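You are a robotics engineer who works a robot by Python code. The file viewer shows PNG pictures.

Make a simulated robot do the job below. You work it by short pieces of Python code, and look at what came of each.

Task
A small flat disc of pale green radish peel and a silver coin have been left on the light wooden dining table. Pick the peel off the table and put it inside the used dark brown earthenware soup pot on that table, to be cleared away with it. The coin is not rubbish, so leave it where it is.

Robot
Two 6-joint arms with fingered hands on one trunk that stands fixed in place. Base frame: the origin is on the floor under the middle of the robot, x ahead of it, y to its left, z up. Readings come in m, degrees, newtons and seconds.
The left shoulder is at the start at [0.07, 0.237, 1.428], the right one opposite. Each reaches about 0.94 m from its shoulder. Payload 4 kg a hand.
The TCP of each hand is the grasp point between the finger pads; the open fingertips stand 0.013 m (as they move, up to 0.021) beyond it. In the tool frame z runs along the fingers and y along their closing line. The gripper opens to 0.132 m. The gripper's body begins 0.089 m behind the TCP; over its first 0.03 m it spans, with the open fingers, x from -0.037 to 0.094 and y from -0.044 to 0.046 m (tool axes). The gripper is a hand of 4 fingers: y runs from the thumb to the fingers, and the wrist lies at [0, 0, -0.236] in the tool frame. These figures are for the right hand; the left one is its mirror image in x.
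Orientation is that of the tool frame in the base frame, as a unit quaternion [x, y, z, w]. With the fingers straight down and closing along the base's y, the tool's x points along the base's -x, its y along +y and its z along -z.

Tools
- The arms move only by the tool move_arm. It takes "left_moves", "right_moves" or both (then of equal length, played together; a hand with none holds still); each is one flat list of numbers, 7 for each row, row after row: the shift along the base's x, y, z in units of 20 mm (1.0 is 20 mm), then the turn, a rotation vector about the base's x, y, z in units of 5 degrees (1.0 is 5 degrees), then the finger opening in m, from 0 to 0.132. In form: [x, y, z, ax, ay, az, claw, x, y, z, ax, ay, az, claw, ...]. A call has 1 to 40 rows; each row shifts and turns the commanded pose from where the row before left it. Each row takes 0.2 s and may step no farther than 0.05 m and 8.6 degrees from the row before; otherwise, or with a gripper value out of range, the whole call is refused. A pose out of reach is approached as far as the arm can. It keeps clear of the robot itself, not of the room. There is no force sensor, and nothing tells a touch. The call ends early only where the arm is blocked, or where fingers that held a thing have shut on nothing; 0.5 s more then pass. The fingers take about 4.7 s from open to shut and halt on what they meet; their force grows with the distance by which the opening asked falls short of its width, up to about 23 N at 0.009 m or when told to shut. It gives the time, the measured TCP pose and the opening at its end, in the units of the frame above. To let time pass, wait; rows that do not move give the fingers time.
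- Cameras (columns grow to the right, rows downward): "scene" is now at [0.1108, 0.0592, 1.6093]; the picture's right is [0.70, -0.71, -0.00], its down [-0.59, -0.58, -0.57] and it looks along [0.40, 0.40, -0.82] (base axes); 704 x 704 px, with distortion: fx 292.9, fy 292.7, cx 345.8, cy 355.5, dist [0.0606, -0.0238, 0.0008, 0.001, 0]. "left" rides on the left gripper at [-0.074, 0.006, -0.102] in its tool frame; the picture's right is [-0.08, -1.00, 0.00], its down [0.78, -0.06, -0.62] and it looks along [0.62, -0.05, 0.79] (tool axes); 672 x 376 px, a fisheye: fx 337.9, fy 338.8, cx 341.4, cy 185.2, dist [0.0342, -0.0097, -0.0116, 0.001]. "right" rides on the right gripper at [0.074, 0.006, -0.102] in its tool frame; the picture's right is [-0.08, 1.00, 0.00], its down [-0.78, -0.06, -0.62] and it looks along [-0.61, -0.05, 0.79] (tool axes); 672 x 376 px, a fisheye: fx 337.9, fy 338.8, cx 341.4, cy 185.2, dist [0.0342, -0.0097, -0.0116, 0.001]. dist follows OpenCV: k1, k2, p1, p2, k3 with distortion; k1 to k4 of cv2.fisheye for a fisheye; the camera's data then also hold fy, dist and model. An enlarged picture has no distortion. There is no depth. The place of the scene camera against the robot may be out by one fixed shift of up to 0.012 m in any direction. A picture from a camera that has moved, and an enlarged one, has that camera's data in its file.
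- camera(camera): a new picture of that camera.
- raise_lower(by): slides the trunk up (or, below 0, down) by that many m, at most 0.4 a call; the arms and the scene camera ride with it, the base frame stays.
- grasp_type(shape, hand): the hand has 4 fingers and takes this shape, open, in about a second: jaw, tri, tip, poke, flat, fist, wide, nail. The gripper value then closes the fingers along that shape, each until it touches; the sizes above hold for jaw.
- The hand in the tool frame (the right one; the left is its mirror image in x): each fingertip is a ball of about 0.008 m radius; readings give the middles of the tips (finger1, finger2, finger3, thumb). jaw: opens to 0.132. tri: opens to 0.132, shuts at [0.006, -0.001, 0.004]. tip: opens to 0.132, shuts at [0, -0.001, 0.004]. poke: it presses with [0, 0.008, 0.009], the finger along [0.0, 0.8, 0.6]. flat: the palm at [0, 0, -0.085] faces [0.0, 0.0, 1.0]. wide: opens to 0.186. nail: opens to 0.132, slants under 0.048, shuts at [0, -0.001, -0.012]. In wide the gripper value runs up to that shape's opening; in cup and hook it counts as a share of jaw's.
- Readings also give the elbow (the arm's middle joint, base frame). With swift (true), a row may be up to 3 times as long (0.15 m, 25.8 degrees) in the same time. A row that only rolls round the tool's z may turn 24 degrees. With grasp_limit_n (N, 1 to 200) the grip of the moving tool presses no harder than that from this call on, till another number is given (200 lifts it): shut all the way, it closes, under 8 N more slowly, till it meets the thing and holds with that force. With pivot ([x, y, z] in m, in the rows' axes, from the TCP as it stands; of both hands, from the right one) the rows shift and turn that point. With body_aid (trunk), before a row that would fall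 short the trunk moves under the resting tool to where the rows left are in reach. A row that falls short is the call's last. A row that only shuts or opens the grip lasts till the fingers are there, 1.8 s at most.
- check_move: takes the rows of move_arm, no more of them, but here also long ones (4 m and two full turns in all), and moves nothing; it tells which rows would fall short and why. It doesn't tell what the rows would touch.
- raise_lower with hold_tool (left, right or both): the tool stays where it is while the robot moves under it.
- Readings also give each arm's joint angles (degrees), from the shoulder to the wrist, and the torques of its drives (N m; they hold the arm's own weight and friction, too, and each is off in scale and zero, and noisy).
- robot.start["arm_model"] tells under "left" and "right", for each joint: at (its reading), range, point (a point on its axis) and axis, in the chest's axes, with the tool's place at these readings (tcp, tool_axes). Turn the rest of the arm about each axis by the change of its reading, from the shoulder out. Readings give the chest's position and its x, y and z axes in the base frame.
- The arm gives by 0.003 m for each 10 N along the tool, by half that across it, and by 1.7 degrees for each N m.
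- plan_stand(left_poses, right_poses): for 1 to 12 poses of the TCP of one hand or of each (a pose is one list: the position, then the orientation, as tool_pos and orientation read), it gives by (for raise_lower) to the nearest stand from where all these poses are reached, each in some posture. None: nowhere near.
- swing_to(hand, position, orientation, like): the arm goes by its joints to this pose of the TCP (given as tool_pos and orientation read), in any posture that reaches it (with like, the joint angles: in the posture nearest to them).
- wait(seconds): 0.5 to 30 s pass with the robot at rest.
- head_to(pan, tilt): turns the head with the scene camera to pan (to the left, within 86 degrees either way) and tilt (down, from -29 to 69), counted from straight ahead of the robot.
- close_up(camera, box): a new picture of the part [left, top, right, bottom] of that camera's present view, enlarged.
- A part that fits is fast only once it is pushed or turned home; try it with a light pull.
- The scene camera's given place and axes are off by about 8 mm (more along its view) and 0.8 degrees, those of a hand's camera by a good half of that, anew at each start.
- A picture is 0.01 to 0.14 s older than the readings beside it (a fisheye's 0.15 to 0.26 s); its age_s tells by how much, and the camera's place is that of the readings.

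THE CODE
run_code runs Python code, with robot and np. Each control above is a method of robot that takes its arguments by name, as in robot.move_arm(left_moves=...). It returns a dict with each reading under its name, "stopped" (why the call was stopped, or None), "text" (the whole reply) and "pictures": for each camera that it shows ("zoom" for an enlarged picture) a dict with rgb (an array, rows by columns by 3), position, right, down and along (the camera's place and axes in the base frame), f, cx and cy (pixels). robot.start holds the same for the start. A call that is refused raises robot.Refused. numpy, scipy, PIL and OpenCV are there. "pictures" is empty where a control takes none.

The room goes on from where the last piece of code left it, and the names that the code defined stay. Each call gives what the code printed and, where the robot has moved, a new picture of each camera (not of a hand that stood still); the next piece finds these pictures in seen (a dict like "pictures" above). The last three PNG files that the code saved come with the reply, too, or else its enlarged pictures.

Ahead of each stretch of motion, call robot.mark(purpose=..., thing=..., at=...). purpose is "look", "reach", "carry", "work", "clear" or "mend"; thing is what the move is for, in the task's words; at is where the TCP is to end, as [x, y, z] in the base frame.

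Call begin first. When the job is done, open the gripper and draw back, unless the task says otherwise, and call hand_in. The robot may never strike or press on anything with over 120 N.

Request:
begin()

```text
The code runs in /workdir/runs/start0.
clock: 0.0
left_tool_pos: [0.4496, 0.4828, 0.9747]
left_orientation: [0.0, 1.0, 0.0, 0.0]
left_grip_width: 0.1316
left_shape: jaw
left_fingertips: [[-0.0222, 0.0744, 0.0049], [-0.0005, 0.0738, 0.0056], [0.0229, 0.0744, 0.005], [0.0004, -0.0754, 0.0041]]
left_joint angles: [1.4, 47.4, 0.0, 99.3, 47.9, -97.6, 96.9]
left_joint torques: [9.52, 12.25, 0.51, 4.77, 0.11, 0.09, -0.1]
left_elbow: [0.1068, 0.4979, 1.1865]
right_tool_pos: [0.699, -0.2368, 1.1112]
right_orientation: [-0.002, 1.0, 0.001, 0.0]
right_grip_width: 0.1322
right_shape: jaw
right_fingertips: [[0.0234, 0.0744, 0.0048], [0.0003, 0.0734, 0.0054], [-0.0232, 0.0738, 0.0051], [-0.0007, -0.0749, 0.0038]]
right_joint angles: [52.8, 0.0, 0.0, 61.5, -0.1, -114.2, -90.1]
right_joint torques: [23.06, -0.27, -1.22, 9.25, 0.13, -0.23, -0.2]
right_elbow: [0.3733, -0.2349, 1.2367]
trunk travel left (down, up): [-0.911, 0.029]
chest position: [0.0012, 0.0005, 1.4274]
chest axes: [[1.0, 0.0, -0.0003], [0.0, 1.0, -0.0001], [0.0003, 0.0001, 1.0]]
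head pan, tilt: [44.4, 55.5]
at 0 s; pictures: scene, right, left
```

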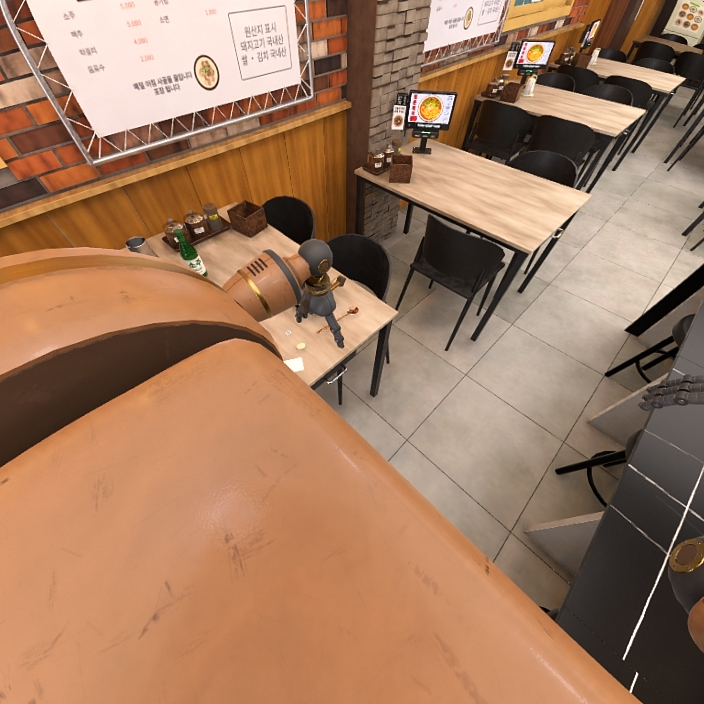

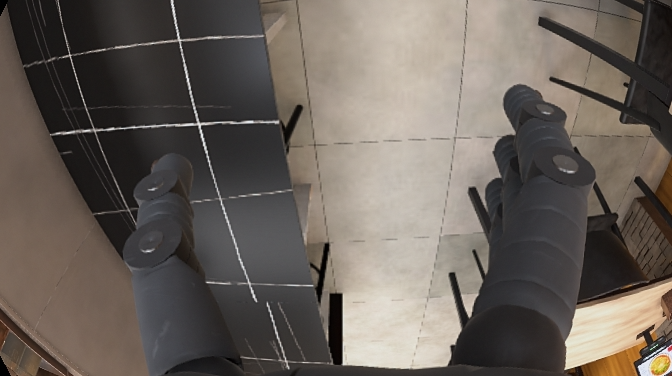

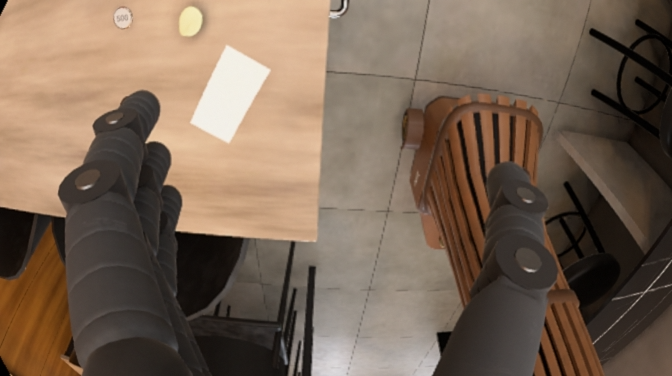

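```python
import numpy as np
print(robot.start.keys())
print(robot.start['arm_model'])
for k,p in robot.start['pictures'].items():
    print(k,{a:b for a,b in p.items() if a!='rgb'})
r=robot.close_up(camera='scene',box=[110,170,410,420])
print(r['text'])
r2=robot.close_up(camera='scene',box=[260,280,380,400])
r3=robot.close_up(camera='left',box=[90,0,290,150])
```

```text
dict_keys(['stopped', 'text', 'clock', 'left_tool_pos', 'left_orientation', 'left_grip_width', 'left_shape', 'left_fingertips', 'left_joint angles', 'left_joint torques', 'left_elbow', 'right_tool_pos', 'right_orientation', 'right_grip_width', 'right_shape', 'right_fingertips', 'right_joint angles', 'right_joint torques', 'right_elbow', 'trunk travel left (down, up)', 'chest position', 'chest axes', 'head pan, tilt', 'pictures', 'arm_model'])
{'left': {'at': [1.37, 47.36, 0.0, 99.29, 47.9, -97.63, 96.88], 'range': [[-66.0, 170.0], [-23.0, 147.0], [0.0, 0.0], [2.0, 144.0], [-164.0, 164.0], [-115.0, 115.0], [-172.0, 172.0]], 'point': [[0.0695, 0.1636, 0.0003], [0.0695, 0.2366, 0.0003], [0.0713, 0.3157, -0.0725], [0.1067, 0.5003, -0.2416], [0.2198, 0.51, -0.2479], [0.4483, 0.4824, -0.2169], [0.4483, 0.4824, -0.2719]], 'axis': [[0.0, -1.0, -0.0001], [0.9997, 0.0, 0.0242], [0.0, 0.0, 0.0], [0.0178, -0.6773, -0.7355], [-0.984, 0.1187, -0.1332], [-0.1198, -0.9928, -0.0001], [-0.0003, -0.0001, 1.0]], 'slides': [False, False, False, False, False, False, False], 'tcp': [0.4484, 0.4824, -0.4533], 'tool_axes': [[-1.0, 0.0, -0.0003], [0.0, 1.0, 0.0001], [0.0003, 0.0001, -1.0]]}, 'right': {'at': [52.78, -0.02, 0.0, 61.45, -0.05, -114.23, -90.07], 'range': [[-66.0, 170.0], [-23.0, 147.0], [0.0, 0.0], [2.0, 144.0], [-164.0, 164.0], [-115.0, 115.0], [-172.0, 172.0]], 'point': [[0.0695, -0.1639, 0.0003], [0.0695, -0.2368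, 0.0003], [0.1552, -0.2368, -0.0647], [0.3739, -0.2367, -0.1915], [0.4864, -0.2367, -0.1751], [0.6982, -0.2367, -0.0797], [0.6982, -0.2367, -0.1347]], 'axis': [[0.0, -1.0, -0.0001], [-0.6046, 0.0001, -0.7965], [0.0, 0.0, 0.0], [0.0002, -1.0, -0.0003], [0.9117, 0.0001, 0.4108], [-0.0002, -1.0, 0.0006], [0.0003, -0.0006, -1.0]], 'slides': [False, False, False, False, False, False, False], 'tcp': [0.6983, -0.2368, -0.3161], 'tool_axes': [[-1.0, -0.0011, -0.0003], [-0.0011, 1.0, -0.0006], [0.0003, -0.0006, -1.0]]}}
scene {'position': array([0.1108, 0.0592, 1.6093]), 'right': array([ 6.998e-01, -7.144e-01, -2.000e-04]), 'down': array([-0.5887, -0.5765, -0.5666]), 'along': array([ 0.4047,  0.3966, -0.824 ]), 'f': 292.9, 'cx': 345.8, 'cy': 355.5, 'fy': 292.7, 'dist': array([ 0.0606, -0.0238,  0.0008,  0.001 ,  0.    ]), 'model': 'radial', 'age_s': 0.033}
right {'position': array([ 0.6255, -0.2313,  1.2127]), 'right': array([ 7.570e-02,  9.971e-01, -7.000e-04]), 'down': array([ 0.7857, -0.0592,  0.6157]), 'along': array([ 0.614 , -0.0472, -0.7879]), 'f': 337.9, 'cx': 341.4, 'cy': 185.2, 'fy': 338.8, 'dist': array([ 0.0342, -0.0097, -0.0116,  0.001 ]), 'model': 'fisheye', 'age_s': 0.215}
left {'position': array([0.5222, 0.4886, 1.0768]), 'right': array([ 0.0784, -0.9969, -0.0012]), 'down': array([-0.7847, -0.0625,  0.6167]), 'along': array([-0.6149, -0.0473, -0.7872]), 'f': 337.9, 'cx': 341.4, 'cy': 185.2, 'fy': 338.8, 'dist': array([ 0.0342, -0.0097, -0.0116,  0.001 ]), 'model': 'fisheye', 'age_s': 0.243}
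2.40 times; it has an f, cx and cy of its own
at 0 s; pictures: 002_zoom.png, 003_zoom.png, 004_zoom.png
```

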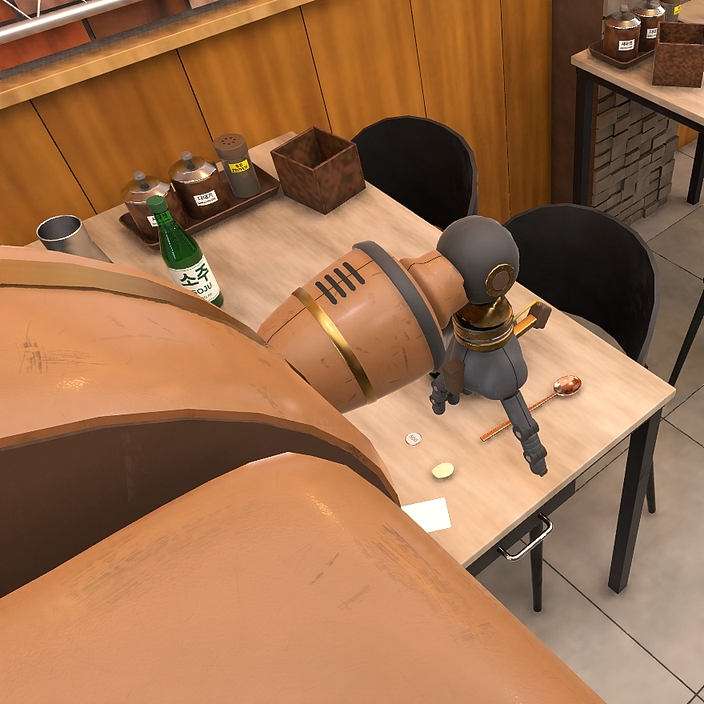

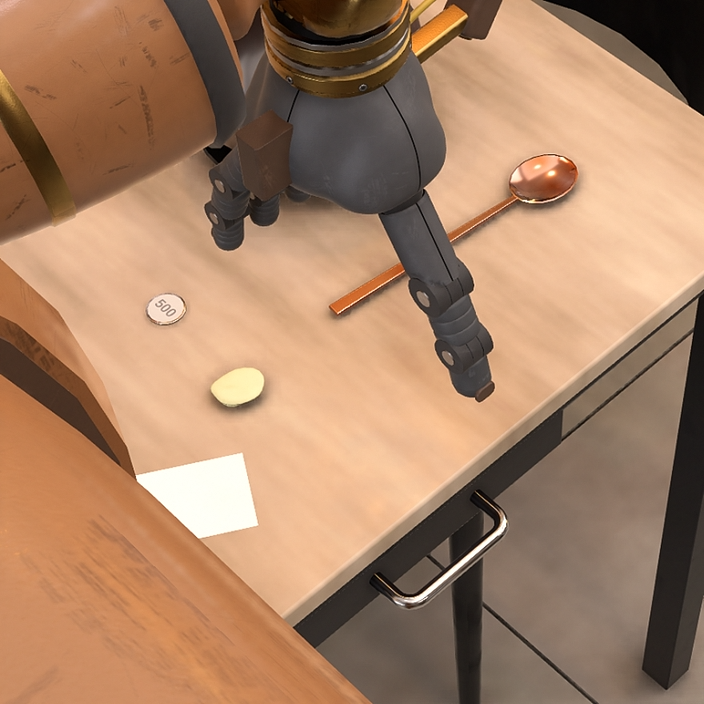

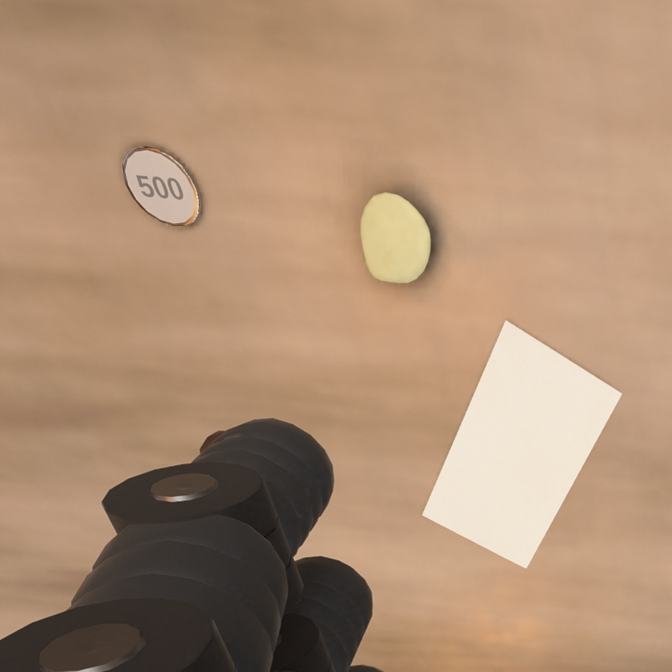

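```python
import cv2
from PIL import Image
from scipy.spatial.transform import Rotation as R
def ray(p,u,v):
    f=p['f'];fy=p.get('fy',f)
    K=np.array([[f,0,p['cx']],[0,fy,p['cy']],[0,0,1.]])
    pt=np.array([[[u,v]]],float)
    if p.get('dist') is not None and p.get('model')=='fisheye':
        x,y=cv2.fisheye.undistortPoints(pt,K,np.array(p['dist'],float))[0,0]
    elif p.get('dist') is not None:
        x,y=cv2.undistortPoints(pt,K,np.array(p['dist'],float))[0,0]
    else:
        x,y=(u-p['cx'])/f,(v-p['cy'])/fy
    d=x*np.array(p['right'])+y*np.array(p['down'])+np.array(p['along'])
    return np.array(p['position']),d/np.linalg.norm(d)
def onz(p,u,v,z):
    o,d=ray(p,u,v);return o+d*(z-o[2])/d[2]
def tri(*rs):
    A=np.zeros((3,3));b=np.zeros(3)
    for o,d in rs:
        M=np.eye(3)-np.outer(d,d);A+=M;b+=M@o
    x=np.linalg.solve(A,b)
    return x,[np.linalg.norm(np.cross(x-o,d)) for o,d in rs]
def proj(p,X):
    X=np.atleast_2d(X)-np.array(p['position'])
    c=np.stack([X@np.array(p['right']),X@np.array(p['down']),X@np.array(p['along'])],1)
    f=p['f'];fy=p.get('fy',f)
    K=np.array([[f,0,p['cx']],[0,fy,p['cy']],[0,0,1.]])
    if p.get('dist') is not None and p.get('model')=='fisheye':
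        return cv2.fisheye.projectPoints(c.reshape(-1,1,3),np.zeros(3),np.zeros(3),K,np.array(p['dist'],float))[0].reshape(-1,2)
    d=np.array(p['dist'],float) if p.get('dist') is not None else np.zeros(5)
    return cv2.projectPoints(c,np.zeros(3),np.zeros(3),K,d)[0].reshape(-1,2)
Z1=r['pictures']['zoom'];Z2=r2['pictures']['zoom'];Z3=r3['pictures']['zoom']
for Z in (Z1,Z2,Z3): print({a:b for a,b in Z.items() if a!='rgb'})
np.set_printoptions(precision=4,suppress=True)
print('coin',tri(ray(Z2,166,308),ray(Z3,161,186)))
print('peel',tri(ray(Z2,238,386),ray(Z3,395,238)))
print('paper a',tri(ray(Z2,242,453),ray(Z3,506,320)))
print('paper b',tri(ray(Z2,258,525),ray(Z3,622,394)))
```

```text
{'position': array([0.1108, 0.0592, 1.6093]), 'right': array([ 6.998e-01, -7.144e-01, -2.000e-04]), 'down': array([-0.5887, -0.5765, -0.5666]), 'along': array([ 0.4047,  0.3966, -0.824 ]), 'f': 702.6, 'cx': 550.8, 'cy': 493.3, 'age_s': 0.033}
{'position': array([0.1108, 0.0592, 1.6093]), 'right': array([ 6.998e-01, -7.144e-01, -2.000e-04]), 'down': array([-0.5887, -0.5765, -0.5666]), 'along': array([ 0.4047,  0.3966, -0.824 ]), 'f': 1721.6, 'cx': 502.5, 'cy': 442.7, 'age_s': 0.033}
{'position': array([0.5222, 0.4886, 1.0768]), 'right': array([ 0.0784, -0.9969, -0.0012]), 'down': array([-0.7847, -0.0625,  0.6167]), 'along': array([-0.6149, -0.0473, -0.7872]), 'f': 762.7, 'cx': 789.1, 'cy': 665.7, 'age_s': 0.243}
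coin (array([0.4675, 0.725 , 0.7257]), [np.float64(0.005555398956963956), np.float64(0.00555539895696403)])
peel (array([0.4572, 0.6397, 0.7267]), [np.float64(0.004185234696110161), np.float64(0.004185234696110215)])
paper a (array([0.4274, 0.6025, 0.7195]), [np.float64(0.0038894857321384387), np.float64(0.0038894857321385085)])
paper b (array([0.3992, 0.5541, 0.7203]), [np.float64(0.0033471883572180217), np.float64(0.003347188357218034)])
at 0 s; pictures: none, as the robot has not moved
```

```python
def topview(p,x0,x1,y0,y1,z,s):
    # image: up = +x, left = +y
    H=int((x1-x0)/s);W=int((y1-y0)/s)
    jj,ii=np.meshgrid(np.arange(W),np.arange(H))
    X=np.stack([x1-ii*s,y1-jj*s,np.full(ii.shape,z)],-1).reshape(-1,3)
    uv=proj(p,X).reshape(H,W,2).astype(np.float32)
    return cv2.remap(p['rgb'],uv[...,0],uv[...,1],cv2.INTER_LINEAR)
t=topview(Z1,0.0,1.0,0.3,1.8,0.725,0.0015)
for x in np.arange(0,1.01,0.1):
    i=int((1-x)/0.0015);cv2.line(t,(0,i),(t.shape[1],i),(0,0,255),1);cv2.putText(t,'%.1f'%x,(0,i),0,0.4,(255,255,255))
for y in np.arange(0.3,1.81,0.1):
    j=int((1.8-y)/0.0015);cv2.line(t,(j,0),(j,t.shape[0]),(0,0,255),1);cv2.putText(t,'%.1f'%y,(j,12),0,0.4,(255,255,255))
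Image.fromarray(t).save('top.png')
a=robot.close_up(camera='left',box=[160,0,220,55])['pictures']['zoom']
b=robot.close_up(camera='scene',box=[275,310,325,360])['pictures']['zoom']
Image.fromarray(np.hstack([cv2.resize(a['rgb'],(700,700)),cv2.resize(b['rgb'],(700,700))])).save('ab.png')
t1=topview(Z3,0.38,0.53,0.57,0.77,0.725,0.0003);t2=topview(Z2,0.38,0.53,0.57,0.77,0.725,0.0003)
Image.fromarray(np.hstack([t1,t2])).save('top2.png')
```

```text
at 0 s; pictures: top.png, ab.png, top2.png
```

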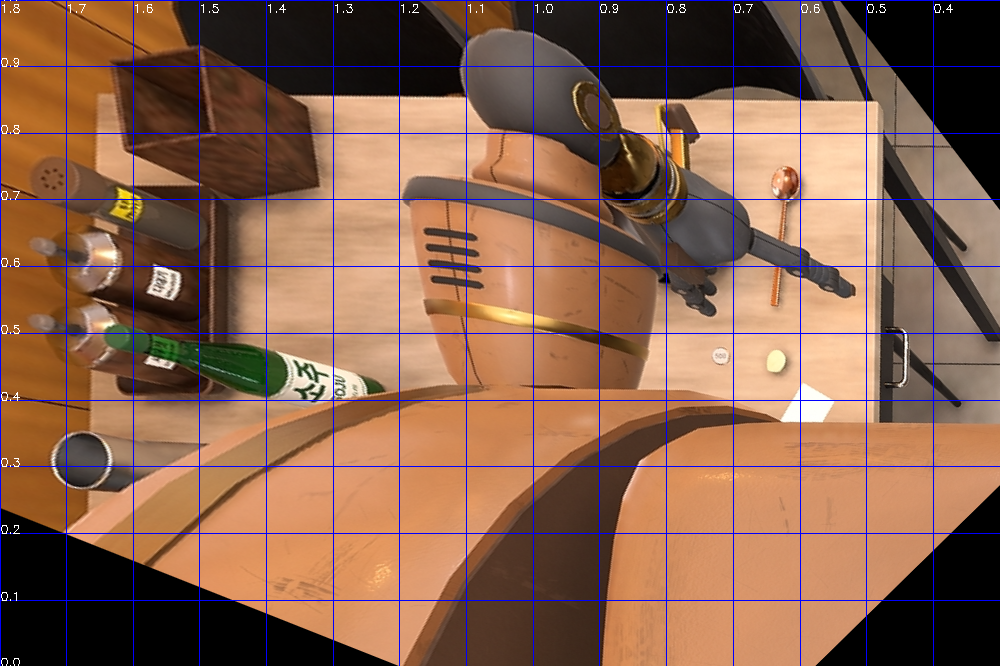

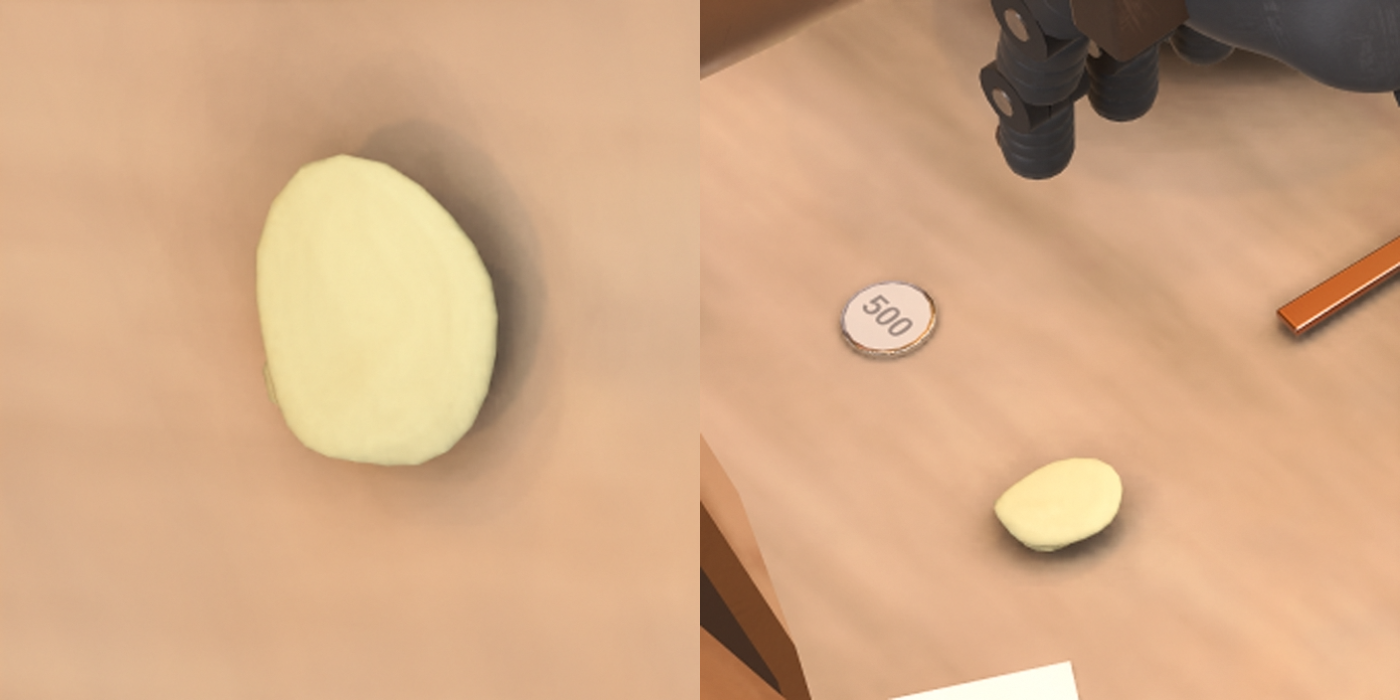

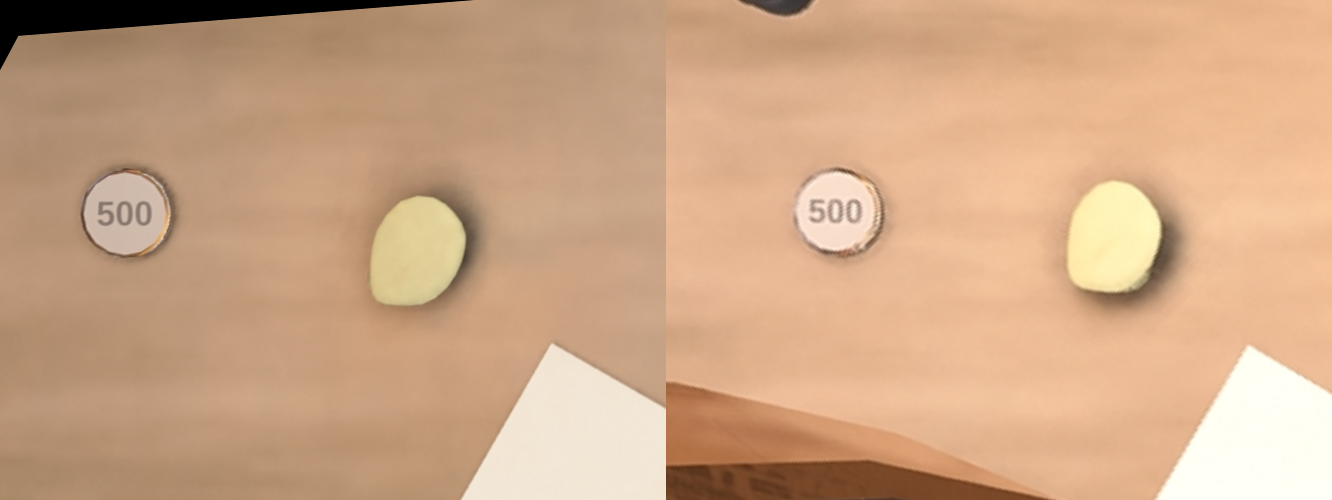

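```python
S0=robot.start['pictures']
def Q(yaw,tilt=0,tdir=0):
    # yaw about z from start pose; then fingers leaned by tilt toward azimuth tdir
    base=R.from_euler('z',yaw,degrees=True)*R.from_quat([0,1,0,0])
    a=np.radians(tdir); ax=np.array([np.sin(a),-np.cos(a),0])
    return R.from_rotvec(ax*np.radians(tilt))*base
print(Q(0,30,45).as_matrix()[:,2])
for poses in ([[0.457,0.64,0.735,*Q(-25).as_quat()]],
              [[0.457,0.64,0.735,*Q(-25).as_quat()],[0.6,0.82,0.8,*Q(-25,30,48).as_quat()]],
              [[0.457,0.64,0.735,*Q(-25).as_quat()],[0.58,0.78,0.8,*Q(-25,20,48).as_quat()]]):
    print(robot.plan_stand(left_poses=[list(map(float,p)) for p in poses])['text'])
for z in (0.8,0.9,1.0,1.05):
    print(z,onz(S0['scene'],555,615,z),onz(S0['scene'],672,370,z),onz(S0['right'],265,38,z),onz(S0['right'],312,288,z))
c=robot.close_up(camera='scene',box=[275,275,335,335])['pictures']['zoom']
d=robot.close_up(camera='scene',box=[400,330,704,704])['pictures']['zoom']
```

```text
[ 0.3536  0.3536 -0.866 ]
by: -0.4
by: None
by: -0.4
0.8 [ 0.3482 -0.3021  0.8   ] [ 1.1815 -0.3159  0.8   ] [ 0.7126 -0.332   0.8   ] [ 1.2169 -0.3389  0.8   ]
0.9 [ 0.3189 -0.2574  0.9   ] [ 1.0492 -0.2695  0.9   ] [ 0.6915 -0.3076  0.9   ] [ 1.0736 -0.3128  0.9   ]
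1.0 [ 0.2896 -0.2128  1.    ] [ 0.9169 -0.2232  1.    ] [ 0.6704 -0.2832  1.    ] [ 0.9303 -0.2867  1.    ]
1.05 [ 0.2749 -0.1905  1.05  ] [ 0.8508 -0.2     1.05  ] [ 0.6598 -0.271   1.05  ] [ 0.8587 -0.2737  1.05  ]
at 0 s; pictures: scene, 010_zoom.png, 011_zoom.png
```

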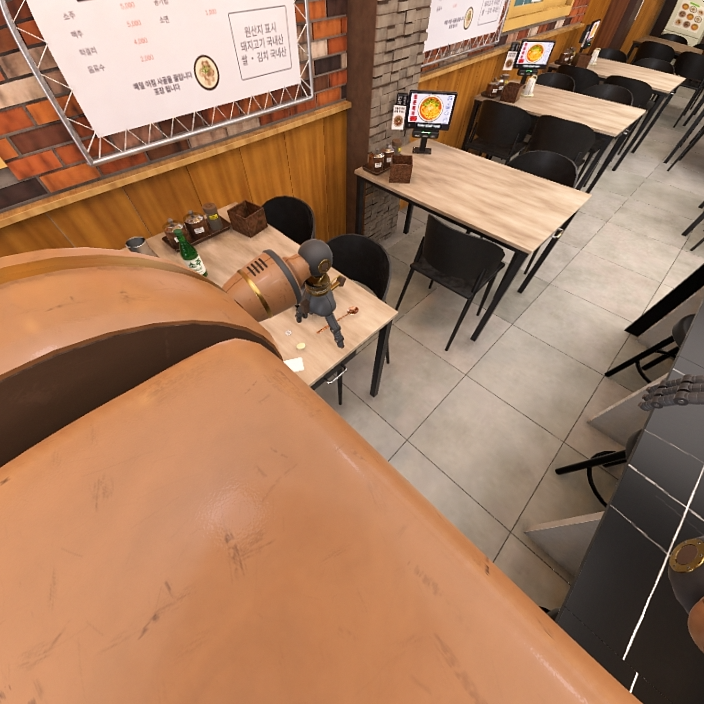

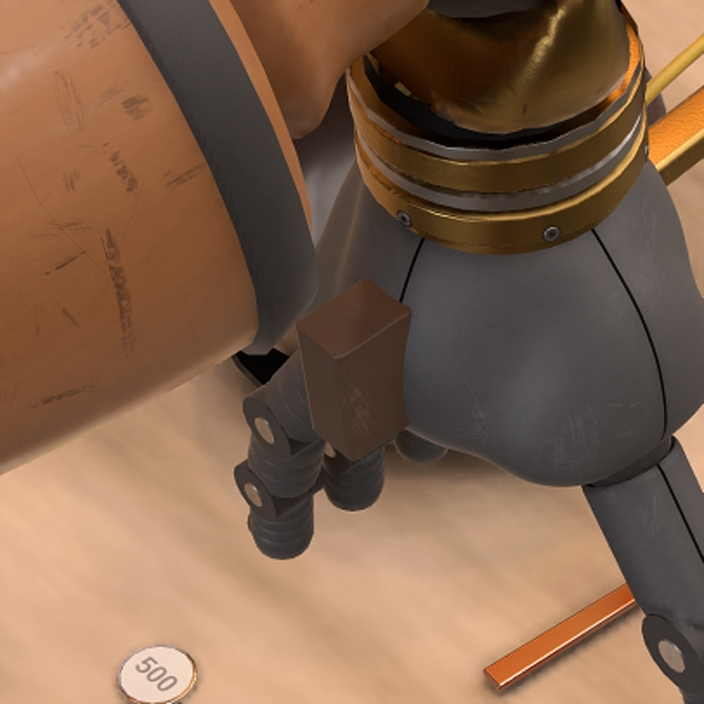

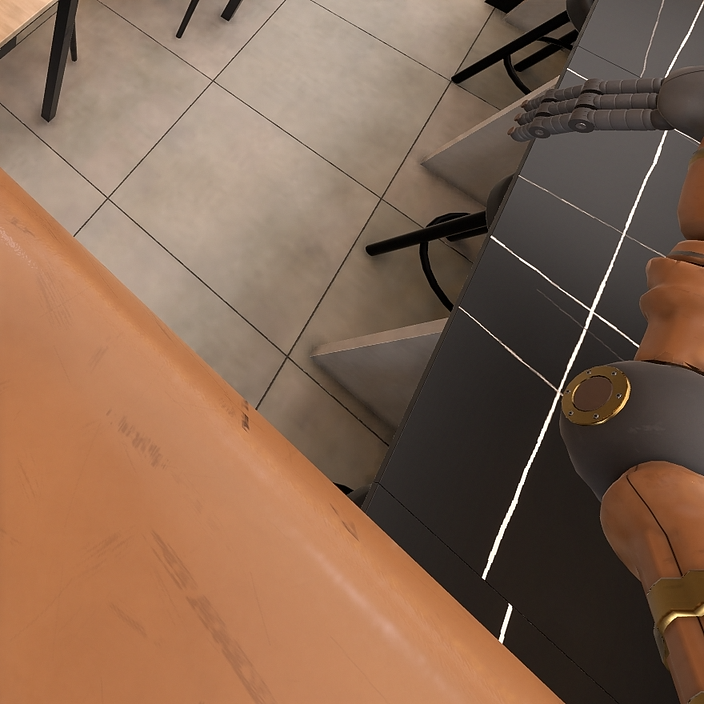

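```python
from scipy.optimize import least_squares
AM=robot.start['arm_model']['left']
def fk(q,chest):
    Rm=np.eye(3);t=np.zeros(3);pts=[]
    for i in range(7):
        p=np.array(AM['point'][i]);a=np.array(AM['axis'][i])
        pts.append(Rm@p+t+chest)
        if np.linalg.norm(a)<.5: continue
        Ri=R.from_rotvec(a/np.linalg.norm(a)*np.radians(q[i]-AM['at'][i])).as_matrix()
        t=t+Rm@(p-Ri@p);Rm=Rm@Ri
    return Rm@np.array(AM['tcp'])+t+chest,Rm@np.array(AM['tool_axes']).T,np.array(pts)
def ik(pos,rot,cz,q0=None):
    chest=np.array([0.0012,0.0005,cz]);q0=np.array(AM['at'] if q0 is None else q0,float)
    idx=[0,1,3,4,5,6];rg=np.array(AM['range'])[idx]
    def f(x):
        q=np.zeros(7);q[idx]=x;p,M,_=fk(q,chest)
        return np.r_[p-pos,0.2*(R.from_matrix(M)*rot.inv()).as_rotvec()]
    s=least_squares(f,np.clip(q0[idx],rg[:,0]+.01,rg[:,1]-.01),bounds=(rg[:,0],rg[:,1]))
    q=np.zeros(7);q[idx]=s.x
    return q,np.linalg.norm(s.fun),fk(q,chest)[2][3]
print('rim bit',onz(c,662,130,0.81),'saucer',onz(c,232,356,0.74),onz(c,258,385,0.735),'shadow',onz(c,460,480,0.725), onz(c,320,160,0.8))
for by in (-0.15,-0.2,-0.25,-0.3,-0.35):
    cz=1.4274+by;print(by)
    for nm,pos,rot in (('start',[0.4496,0.4828,0.9747],Q(0)),('startlow',[0.4496,0.4828,0.87],Q(0)),('peel',[0.457,0.64,0.735],Q(-25)),('pot25',[0.63,0.77,0.79],Q(-40,25,44)),('pot35',[0.63,0.77,0.79],Q(-40,35,44))):
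        q,e,el=ik(np.array(pos),rot,cz);print('  ',nm,q.round(0),round(e,4),el)
```

```text
rim bit [0.701 0.717 0.81 ] saucer [0.5694 0.7994 0.74  ] [0.5694 0.7866 0.735 ] shadow [0.5943 0.7112 0.725 ] [0.6173 0.7972 0.8   ]
-0.15
   start [   9.   63.    0.  109.   67. -107.  108.] 0.0 [0.1266 0.557  1.1228]
   startlow [   3.   53.    0.  103.   54. -101.  101.] 0.0 [0.1118 0.5217 1.0615]
   peel [ 12.  47.   0.  60.  46. -81.  44.] 0.0 [0.1535 0.4975 1.0437]
   pot25 [ 53.  40.   0.  10.  22. -44.  10.] 0.0185 [0.3108 0.4655 1.1377]
   pot35 [ 47.  39.   0.  17.  22. -38.  13.] 0.0 [0.295  0.4636 1.1109]
-0.2
   start [  14.   66.    0.  110.   72. -112.  110.] 0.0 [0.138  0.5637 1.0927]
   startlow [   5.   58.    0.  107.   60. -103.  105.] 0.0 [0.1179 0.5414 1.0417]
   peel [ 10.  52.   0.  68.  51. -86.  48.] 0.0 [0.1392 0.5185 1.0142]
   pot25 [ 58.  41.   0.  10.  19. -50.   9.] 0.0046 [0.3178 0.4722 1.1131]
   pot35 [ 38.  43.   0.  38.  24. -51.  21.] 0.0 [0.256  0.4804 1.0381]
-0.25
   start [  20.   69.    0.  111.   77. -115.  112.] 0.0043 [0.1443 0.5712 1.0665]
   startlow [   8.   63.    0.  109.   67. -107.  108.] 0.0 [0.1257 0.556  1.0204]
   peel [  8.  57.   0.  75.  56. -90.  52.] 0.0 [0.13   0.5382 0.9899]
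   pot25 [ 52.  43.   0.  28.  22. -64.  13.] 0.0 [0.2958 0.4831 1.0425]
   pot35 [ 36.  46.   0.  48.  26. -59.  24.] 0.0 [0.2418 0.4941 0.9929]
-0.3
   start [  24.   74.    0.  111.   84. -115.  113.] 0.0138 [0.1403 0.5812 1.0489]
   startlow [  14.   66.    0.  110.   72. -111.  110.] 0.0 [0.1367 0.5634 0.9913]
   peel [  8.  63.   0.  79.  62. -93.  55.] 0.0 [0.1246 0.5554 0.969 ]
   pot25 [ 51.  45.   0.  37.  23. -72.  15.] 0.0 [0.2857 0.4926 0.9937]
   pot35 [ 36.  48.   0.  54.  27. -66.  25.] 0.0 [0.2363 0.5054 0.9544]
-0.35
   start [  29.   78.    0.  111.   90. -115.  114.] 0.0257 [0.134  0.5877 1.0274]
   startlow [  20.   68.    0.  111.   77. -115.  111.] 0.0035 [0.1446 0.5701 0.9633]
   peel [  9.  68.   0.  82.  67. -96.  58.] 0.0 [0.1222 0.5691 0.9491]
   pot25 [ 53.  47.   0.  42.  23. -78.  16.] 0.0 [0.2851 0.4989 0.9555]
   pot35 [ 39.  51.   0.  57.  28. -72.  25.] 0.0 [0.2372 0.5138 0.9191]
at 0 s; pictures: none, as the robot has not moved
```

```python
def peelmask(img):
    im=img.astype(float)
    m=((im[...,1]/(im[...,0]+1)>0.925)&(im[...,2]/(im[...,1]+1)<0.83)&(im[...,1]>90)).astype(np.uint8)
    m=cv2.morphologyEx(m,cv2.MORPH_OPEN,np.ones((3,3),np.uint8))
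    cs,_=cv2.findContours(m,cv2.RETR_EXTERNAL,cv2.CHAIN_APPROX_NONE)
    return max(cs,key=cv2.contourArea)[:,0,:]
def outline(p,z):
    cn=peelmask(p['rgb']);return np.array([onz(p,u,v,z) for u,v in cn[::3]])
def widths(P,ys=range(-60,31,10)):
    for y in ys:
        d=np.array([-np.sin(np.radians(y)),np.cos(np.radians(y))]);s=P[:,:2]@d;e=P[:,:2]@np.array([d[1],-d[0]]);e=e-e.mean()
        print(y,round(np.ptp(s),4),round(e[s.argmax()],4),round(e[s.argmin()],4))
P=outline(a,0.731);print(P.mean(0));widths(P)
P2=outline(b,0.731);print(P2.mean(0));widths(P2)
```

```text
[0.4578 0.6405 0.731 ]
-60 0.0276 0.0058 -0.0054
-50 0.0254 0.0079 -0.007
-40 0.0229 0.0097 -0.0052
-30 0.021 0.0036 -0.0035
-20 0.0199 0.0029 -0.0008
-10 0.0193 0.0042 0.0015
0 0.0193 -0.0167 0.0013
10 0.0223 -0.0152 0.0011
20 0.0248 -0.0136 -0.0012
30 0.0271 -0.0116 0.0005
[0.4645 0.625  0.731 ]
-60 0.0207 -0.0028 -0.0012
-50 0.0206 -0.0009 -0.003
-40 0.02 0.001 -0.0038
-30 0.0189 0.0028 -0.0054
-20 0.0176 0.0046 -0.0044
-10 0.0158 0.005 -0.0057
0 0.0139 0.0065 -0.0049
10 0.012 0.0065 -0.0041
20 0.0104 0.0076 -0.0019
30 0.0086 0.0084 -0.0027
at 0 s; pictures: none, as the robot has not moved
```

```python
for p,pts in ((a,[(360,300),(430,330),(300,200),(100,100),(500,300),(240,300)]),(b,[(360,500),(400,490),(100,500),(370,570)])):
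    print([(tuple(int(x) for x in p['rgb'][v,u]),round(p['rgb'][v,u,1]/p['rgb'][v,u,0],3)) for u,v in pts])
def peelmask(img):
    im=cv2.GaussianBlur(img,(0,0),1).astype(float)
    m=((im[...,1]/(im[...,0]+1)>0.87)&(im[...,2]/(im[...,1]+1)<0.85)&(im[...,1]>70)).astype(np.uint8)
    m=cv2.morphologyEx(m,cv2.MORPH_OPEN,np.ones((5,5),np.uint8))
    cs,_=cv2.findContours(m,cv2.RETR_EXTERNAL,cv2.CHAIN_APPROX_NONE)
    return max(cs,key=cv2.contourArea)[:,0,:]
P=outline(a,0.731);print(P.mean(0));widths(P)
P2=outline(b,0.731);print(P2.mean(0));widths(P2)
```

```text
[((244, 226, 169), np.float64(0.926)), ((241, 225, 168), np.float64(0.934)), ((242, 223, 164), np.float64(0.921)), ((222, 180, 143), np.float64(0.811)), ((144, 123, 101), np.float64(0.854)), ((205, 158, 117), np.float64(0.771))]
[((254, 233, 171), np.float64(0.917)), ((254, 235, 175), np.float64(0.925)), ((232, 187, 150), np.float64(0.806)), ((188, 153, 122), np.float64(0.814))]
[0.4557 0.6427 0.731 ]
-60 0.0296 0.0037 -0.0021
-50 0.0282 0.0057 -0.0008
-40 0.0273 0.0024 -0.0018
-30 0.0266 0.0013 -0.0003
-20 0.0265 0.0013 0.0022
-10 0.0269 -0.0005 0.0046
0 0.0281 -0.0069 0.0033
10 0.0301 -0.0094 0.0029
20 0.0318 -0.0068 0.0002
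30 0.033 -0.0046 0.0014
[0.4563 0.6315 0.731 ]
-60 0.0317 0.0042 -0.0003
-50 0.0306 0.0052 -0.0031
-40 0.0294 0.0024 -0.0034
-30 0.028 0.0049 -0.006
-20 0.0264 0.0006 0.0033
-10 0.0267 -0.0008 0.0027
0 0.0274 -0.0064 0.0003
10 0.0288 -0.0076 0.0022
20 0.0303 -0.0073 0.0029
30 0.0316 -0.0044 0.0003
at 0 s; pictures: none, as the robot has not moved
```

```python
cmd={'p':np.array(robot.start['left_tool_pos'],float),'R':R.from_quat(robot.start['left_orientation']),'g':0.132}
def rows_to(p,rot,g,n,ease=True,via=None,state=None):
    st=state or cmd
    p=np.array(p,float);rv=(rot*st['R'].inv()).as_rotvec()
    s=np.linspace(0,1,n+1)
    if ease: s=0.5*s+0.5*(0.5-0.5*np.cos(np.pi*s))
    if via is None: pts=st['p']+np.outer(s,p-st['p'])
    else: pts=np.outer((1-s)**2,st['p'])+np.outer(2*s*(1-s),via)+np.outer(s**2,p)
    out=[]
    for i in range(n):
        out+=[*((pts[i+1]-pts[i])/0.02),*(np.degrees(rv)*(s[i+1]-s[i])/5),st['g']+(g-st['g'])*(i+1)/n]
    return [float(x) for x in out]
def go(p,rot,g,n,via=None,ease=True,**kw):
    res=robot.move_arm(left_moves=rows_to(p,rot,g,n,ease,via),**kw)
    cmd.update(p=np.array(p,float),R=rot,g=g);show(res);return res
def show(res):
    for k in ('stopped','clock','left_tool_pos','left_orientation','left_grip_width','left_fingertips','left_joint angles','left_joint torques','left_elbow','chest position'):
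        print(k,res.get(k))
tgt=[0.456,0.642,0.87]
print(robot.check_move(left_moves=rows_to(tgt,Q(-25),0.04,12))['text'])
robot.mark(purpose='reach',thing='radish peel',at=[0.456,0.642,0.735])
res=robot.grasp_type(shape='nail',hand='left');show(res)
res1=go(tgt,Q(-25),0.04,12)
```

```text
every row is in reach
left fingertips at the last pose, as now bent (base frame): [[0.507, 0.699, 0.865], [0.486, 0.709, 0.865], [0.466, 0.718, 0.865], [0.423, 0.573, 0.866]]
stopped None
clock 0.9
left_tool_pos [0.4495, 0.4828, 0.9747]
left_orientation [0.0, 1.0, 0.0, 0.0]
left_grip_width 0.1317
left_fingertips [[-0.0225, 0.1, -0.0091], [-0.0005, 0.0738, 0.0056], [0.0225, 0.1, -0.0094], [-0.0001, -0.0761, 0.0034]]
left_joint angles [1.4, 47.4, 0.0, 99.3, 47.9, -97.6, 96.9]
left_joint torques [9.73, 12.17, 0.75, 4.78, 0.18, 0.08, -0.03]
left_elbow [0.1068, 0.4979, 1.1865]
chest position [0.0012, 0.0005, 1.4274]
stopped None
clock 3.8
left_tool_pos [0.4567, 0.6423, 0.8698]
left_orientation [0.214, 0.977, -0.002, 0.0]
left_grip_width 0.0374
left_fingertips [[-0.0225, 0.1, -0.0091], [0.0002, 0.0265, -0.012], [0.0225, 0.1, -0.0094], [0.0008, -0.0303, -0.0112]]
left_joint angles [13.3, 45.2, 0.0, 57.0, 44.8, -79.7, 42.1]
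left_joint torques [11.02, 14.58, 0.24, 5.12, 0.06, 0.17, -0.02]
left_elbow [0.158, 0.4901, 1.1909]
chest position [0.0012, 0.0007, 1.4274]
at 4 s; pictures: scene, left
```

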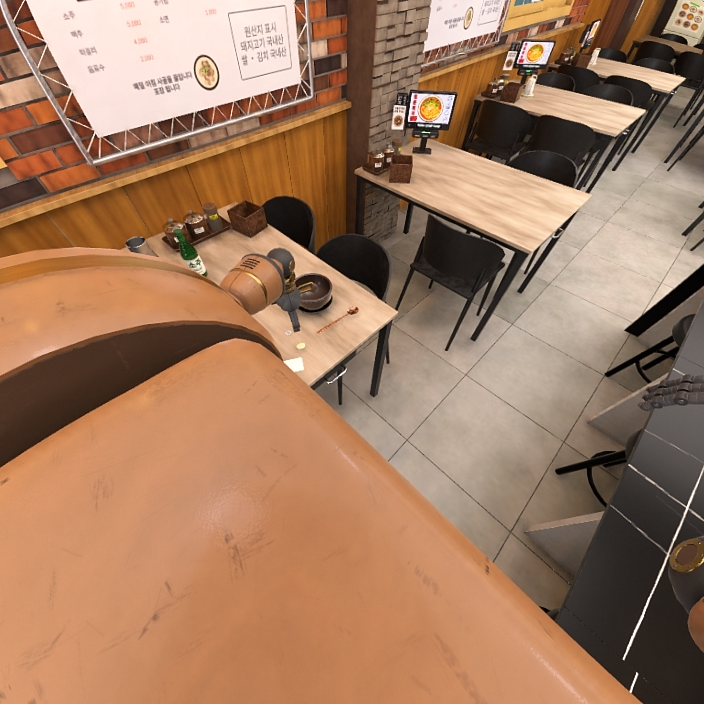

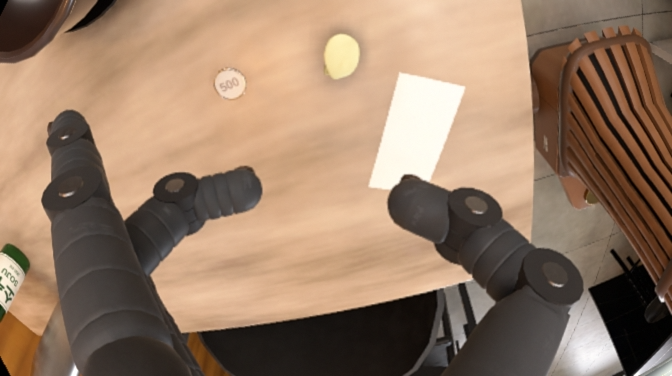

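```python
S1=dict(seen)
e=robot.close_up(camera='scene',box=[280,260,345,325])['pictures']['zoom']
f=robot.close_up(camera='left',box=[200,0,480,210])['pictures']['zoom']
g=robot.close_up(camera='left',box=[305,20,380,95])['pictures']['zoom']
print({a:b for a,b in f.items() if a!='rgb'})
```

```text
{'position': array([0.5251, 0.617 , 0.9726]), 'right': array([-0.346 , -0.9382,  0.0021]), 'down': array([-0.7389,  0.2739,  0.6157]), 'along': array([-0.5783,  0.2115, -0.788 ]), 'f': 691.5, 'cx': 339.7, 'cy': 531.1, 'age_s': 0.249}
at 4 s; pictures: 017_zoom.png, 018_zoom.png, 019_zoom.png
```

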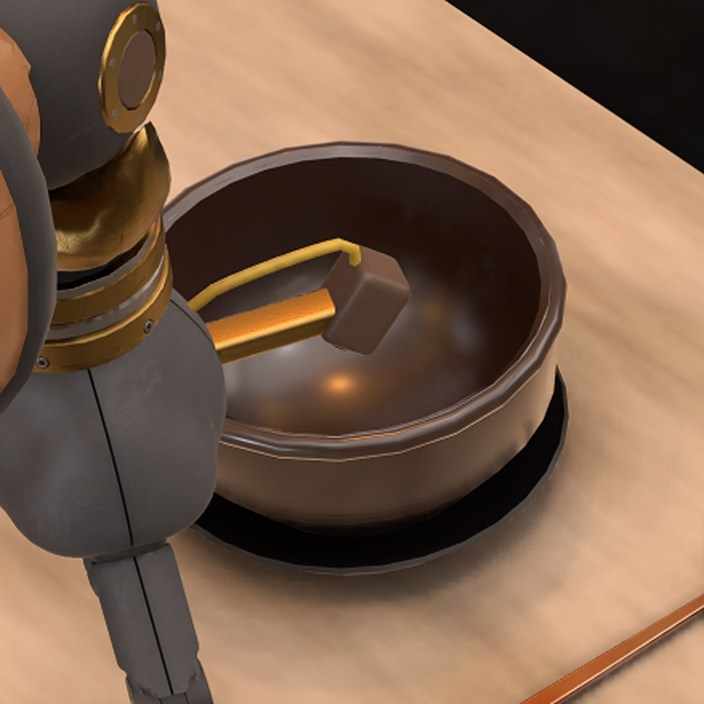

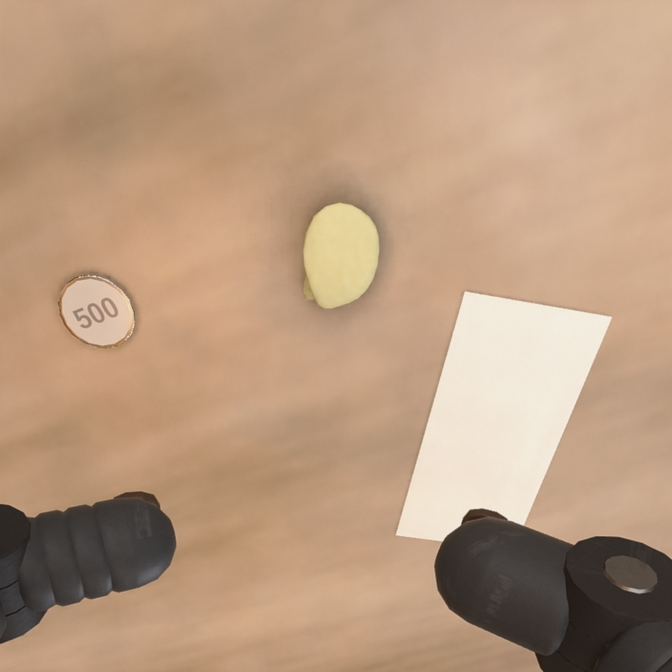

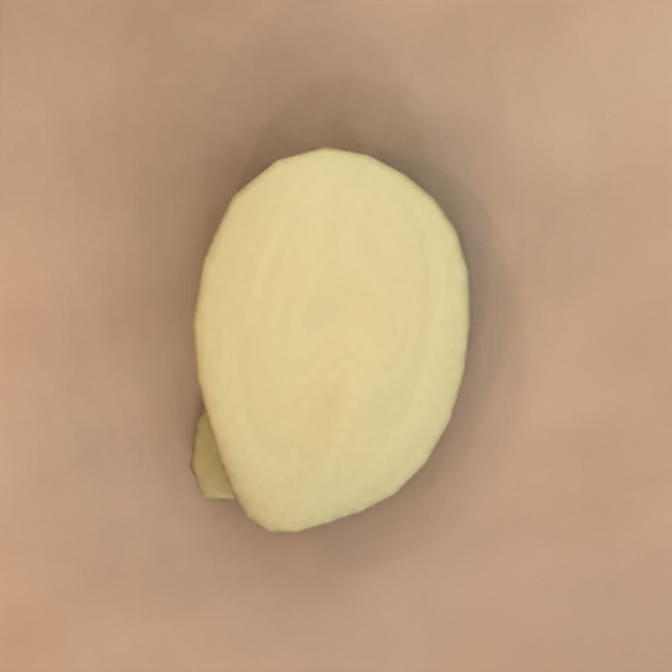

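```python
def refine(p,u,v):
    gr=cv2.cvtColor(p['rgb'],cv2.COLOR_RGB2GRAY)
    return cv2.cornerSubPix(gr,np.array([[[u,v]]],np.float32),(5,5),(-1,-1),(3,40,0.01))[0,0]
for nm,(u1,v1),(u2,v2) in (('a',(506,320),(465,291)),('b',(622,394),(612,317)),('c',(422,515),(396,536))):
    print(nm,tri(ray(Z3,*refine(Z3,u1,v1)),ray(f,*refine(f,u2,v2))))
print('coin',tri(ray(Z3,160,186),ray(f,96,312)))
for z in (0.72,0.725,0.73,0.735,0.74,0.745):
    o=[]
    for p in (a,g):
        P=outline(p,z);M=cv2.moments((P[:,:2]*1000).astype(np.float32));o.append((round(M['m10']/M['m00'],1),round(M['m01']/M['m00'],1),round(M['m00'])))
    print(z,o)
def circ(P):
    A=np.c_[2*P[:,:2],np.ones(len(P))];s=np.linalg.lstsq(A,(P[:,:2]**2).sum(1),rcond=None)[0];rr=np.sqrt(s[2]+s[0]**2+s[1]**2)
    return s[:2],round(rr,4),round(np.std(np.linalg.norm(P[:,:2]-s[:2],axis=1)),4)
rim=[(170,205),(220,172),(280,150),(335,142),(400,145),(450,157),(495,177),(535,212),(558,250),(566,295),(555,342),(525,385),(475,420),(415,446),(350,458),(285,458),(230,446)]
sau=[(200,527),(250,555),(315,572),(380,571),(440,556),(495,528),(540,488),(564,445),(568,405)]
for z in (0.78,0.79,0.8,0.81,0.82):
    cc=circ(np.array([onz(e,u,v,z) for u,v in rim]))
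    print(z,cc,[round(np.linalg.norm(onz(S1['left'],u,v,z)[:2]-cc[0]),4) for u,v in ((5,62),(30,53),(52,32),(66,5))])
for z in (0.735,0.745): print('saucer',z,circ(np.array([onz(e,u,v,z) for u,v in sau])))
Image.fromarray(cv2.resize(S1['left']['rgb'][:100,:150],None,fx=6,fy=6,interpolation=cv2.INTER_CUBIC)).save('pot.png')
```

```text
a (array([0.4286, 0.6042, 0.7245]), [np.float64(0.0014303786808427328), np.float64(0.0014303786808428877)])
b (array([0.4006, 0.5558, 0.7246]), [np.float64(0.0014367278357860953), np.float64(0.001436727835785992)])
c (array([0.3294, 0.6615, 0.7223]), [np.float64(0.0011227481718234622), np.float64(0.0011227481718234142)])
coin (array([0.4676, 0.7327, 0.7239]), [np.float64(0.0013597916350867733), np.float64(0.0013597916350867134)])
0.72 [(453.5, 647.3, 753), (455.2, 641.7, 741)]
0.725 [(454.4, 645.1, 732), (456.6, 641.2, 712)]
0.73 [(455.4, 642.9, 711), (458.0, 640.8, 684)]
0.735 [(456.3, 640.6, 691), (459.4, 640.3, 656)]
0.74 [(457.3, 638.4, 671), (460.7, 639.8, 628)]
0.745 [(458.3, 636.2, 651), (462.1, 639.3, 602)]
0.78 (array([0.6609, 0.7951]), np.float64(0.0859), np.float64(0.0005)) [np.float64(0.1064), np.float64(0.0928), np.float64(0.0825), np.float64(0.0741)]
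0.79 (array([0.6543, 0.7862]), np.float64(0.0849), np.float64(0.0005)) [np.float64(0.1009), np.float64(0.0881), np.float64(0.0786), np.float64(0.0707)]
0.8 (array([0.6476, 0.7773]), np.float64(0.0838), np.float64(0.0005)) [np.float64(0.0953), np.float64(0.0835), np.float64(0.0746), np.float64(0.0673)]
0.81 (array([0.641 , 0.7685]), np.float64(0.0828), np.float64(0.0005)) [np.float64(0.0898), np.float64(0.0788), np.float64(0.0707), np.float64(0.064)]
0.82 (array([0.6344, 0.7596]), np.float64(0.0818), np.float64(0.0005)) [np.float64(0.0842), np.float64(0.0742), np.float64(0.0668), np.float64(0.0606)]
saucer 0.735 (array([0.6505, 0.7787]), np.float64(0.0805), np.float64(0.0004))
saucer 0.745 (array([0.6443, 0.7705]), np.float64(0.0796), np.float64(0.0004))
at 4 s; pictures: pot.png
```

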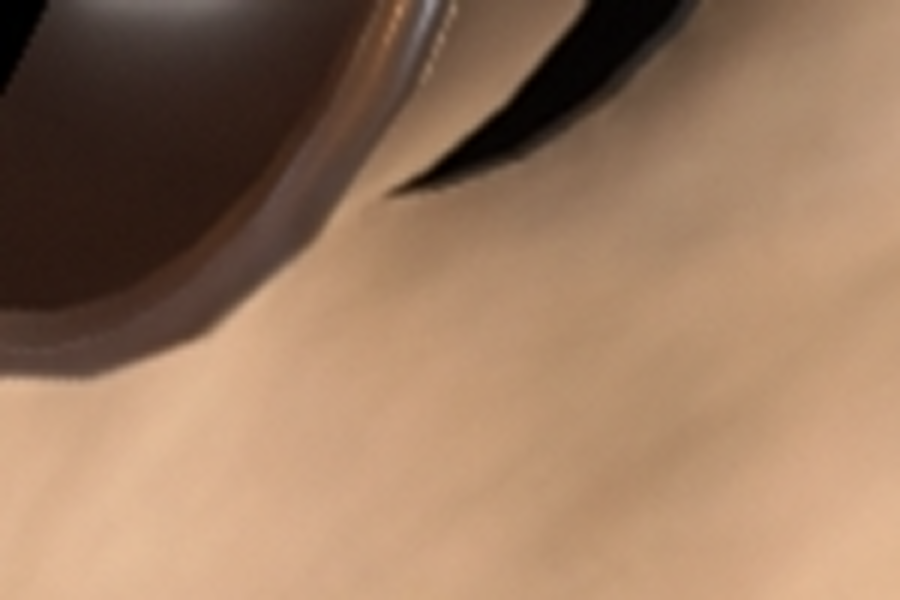

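```python
for by in (-0.25,-0.28,-0.3):
    cz=1.4274+by;print(by)
    for nm,pos,rot in (('now',[0.456,0.642,0.87],Q(-25)),('peel',[0.457,0.64,0.725],Q(-25)),('over',[0.625,0.765,0.85],Q(-40,25,44)),('pot25',[0.64,0.775,0.775],Q(-40,25,44)),('pot30',[0.645,0.78,0.775],Q(-40,30,44))):
        q,e_,el=ik(np.array(pos),rot,cz);print('  ',nm,q.round(0),round(e_,4),el)
```

```text
-0.25
   now [ 10.  71.   0.  84.  70. -98.  59.] 0.0 [0.1212 0.5768 1.0704]
   peel [  9.  56.   0.  73.  55. -89.  51.] 0.0 [0.1315 0.5344 0.9844]
   over [ 48.  47.   0.  42.  25. -75.  17.] 0.0 [0.2747 0.4974 1.036 ]
   pot25 [ 62.  42.   0.  10.  17. -54.   9.] 0.0046 [0.3229 0.4747 1.0809]
   pot30 [ 56.  42.   0.  19.  19. -53.  12.] 0.0 [0.3089 0.476  1.0526]
-0.28
   now [  12.   73.    0.   84.   72. -100.   60.] 0.0 [0.1226 0.5806 1.0542]
   peel [  8.  59.   0.  77.  58. -91.  53.] 0.0 [0.1275 0.5454 0.9712]
   over [ 49.  47.   0.  45.  24. -78.  18.] 0.0 [0.2751 0.5012 1.0139]
   pot25 [ 61.  42.   0.  17.  17. -60.  10.] 0.0 [0.3173 0.4791 1.0473]
   pot30 [ 52.  43.   0.  30.  21. -60.  14.] 0.0 [0.2942 0.4833 1.0104]
-0.3
   now [  14.   74.    0.   85.   73. -103.   60.] 0.0 [0.1247 0.5821 1.041 ]
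   peel [  8.  62.   0.  78.  61. -92.  55.] 0.0 [0.1255 0.5522 0.963 ]
   over [ 51.  48.   0.  46.  24. -81.  17.] 0.0 [0.2766 0.5032 1.0002]
   pot25 [ 58.  43.   0.  25.  19. -65.  12.] 0.0 [0.3084 0.4834 1.0169]
   pot30 [ 51.  44.   0.  34.  22. -63.  15.] 0.0 [0.2895 0.4873 0.99  ]
at 4 s; pictures: none, as the robot has not moved
```

```python
robot.mark(purpose='reach',thing='radish peel',at=[0.458,0.641,0.735])
res2=robot.raise_lower(by=-0.28,hold_tool='left');show(res2);print(res2['right_tool_pos'])
```

```text
stopped None
clock 8.4
left_tool_pos [0.4558, 0.6418, 0.8702]
left_orientation [0.218, 0.976, -0.001, -0.001]
left_grip_width 0.039
left_fingertips [[-0.0226, 0.1023, -0.0121], [-0.0003, 0.0269, -0.0113], [0.0227, 0.1023, -0.0125], [-0.0006, -0.0301, -0.0119]]
left_joint angles [12.5, 73.1, 0.0, 84.3, 72.0, -100.8, 59.2]
left_joint torques [10.01, 16.81, 0.28, 1.64, 0.06, 0.18, -0.14]
left_elbow [0.1232, 0.5777, 1.053]
chest position [0.0002, -0.0001, 1.1485]
[0.6987, -0.2361, 0.8324]
at 8 s; pictures: scene, right
```

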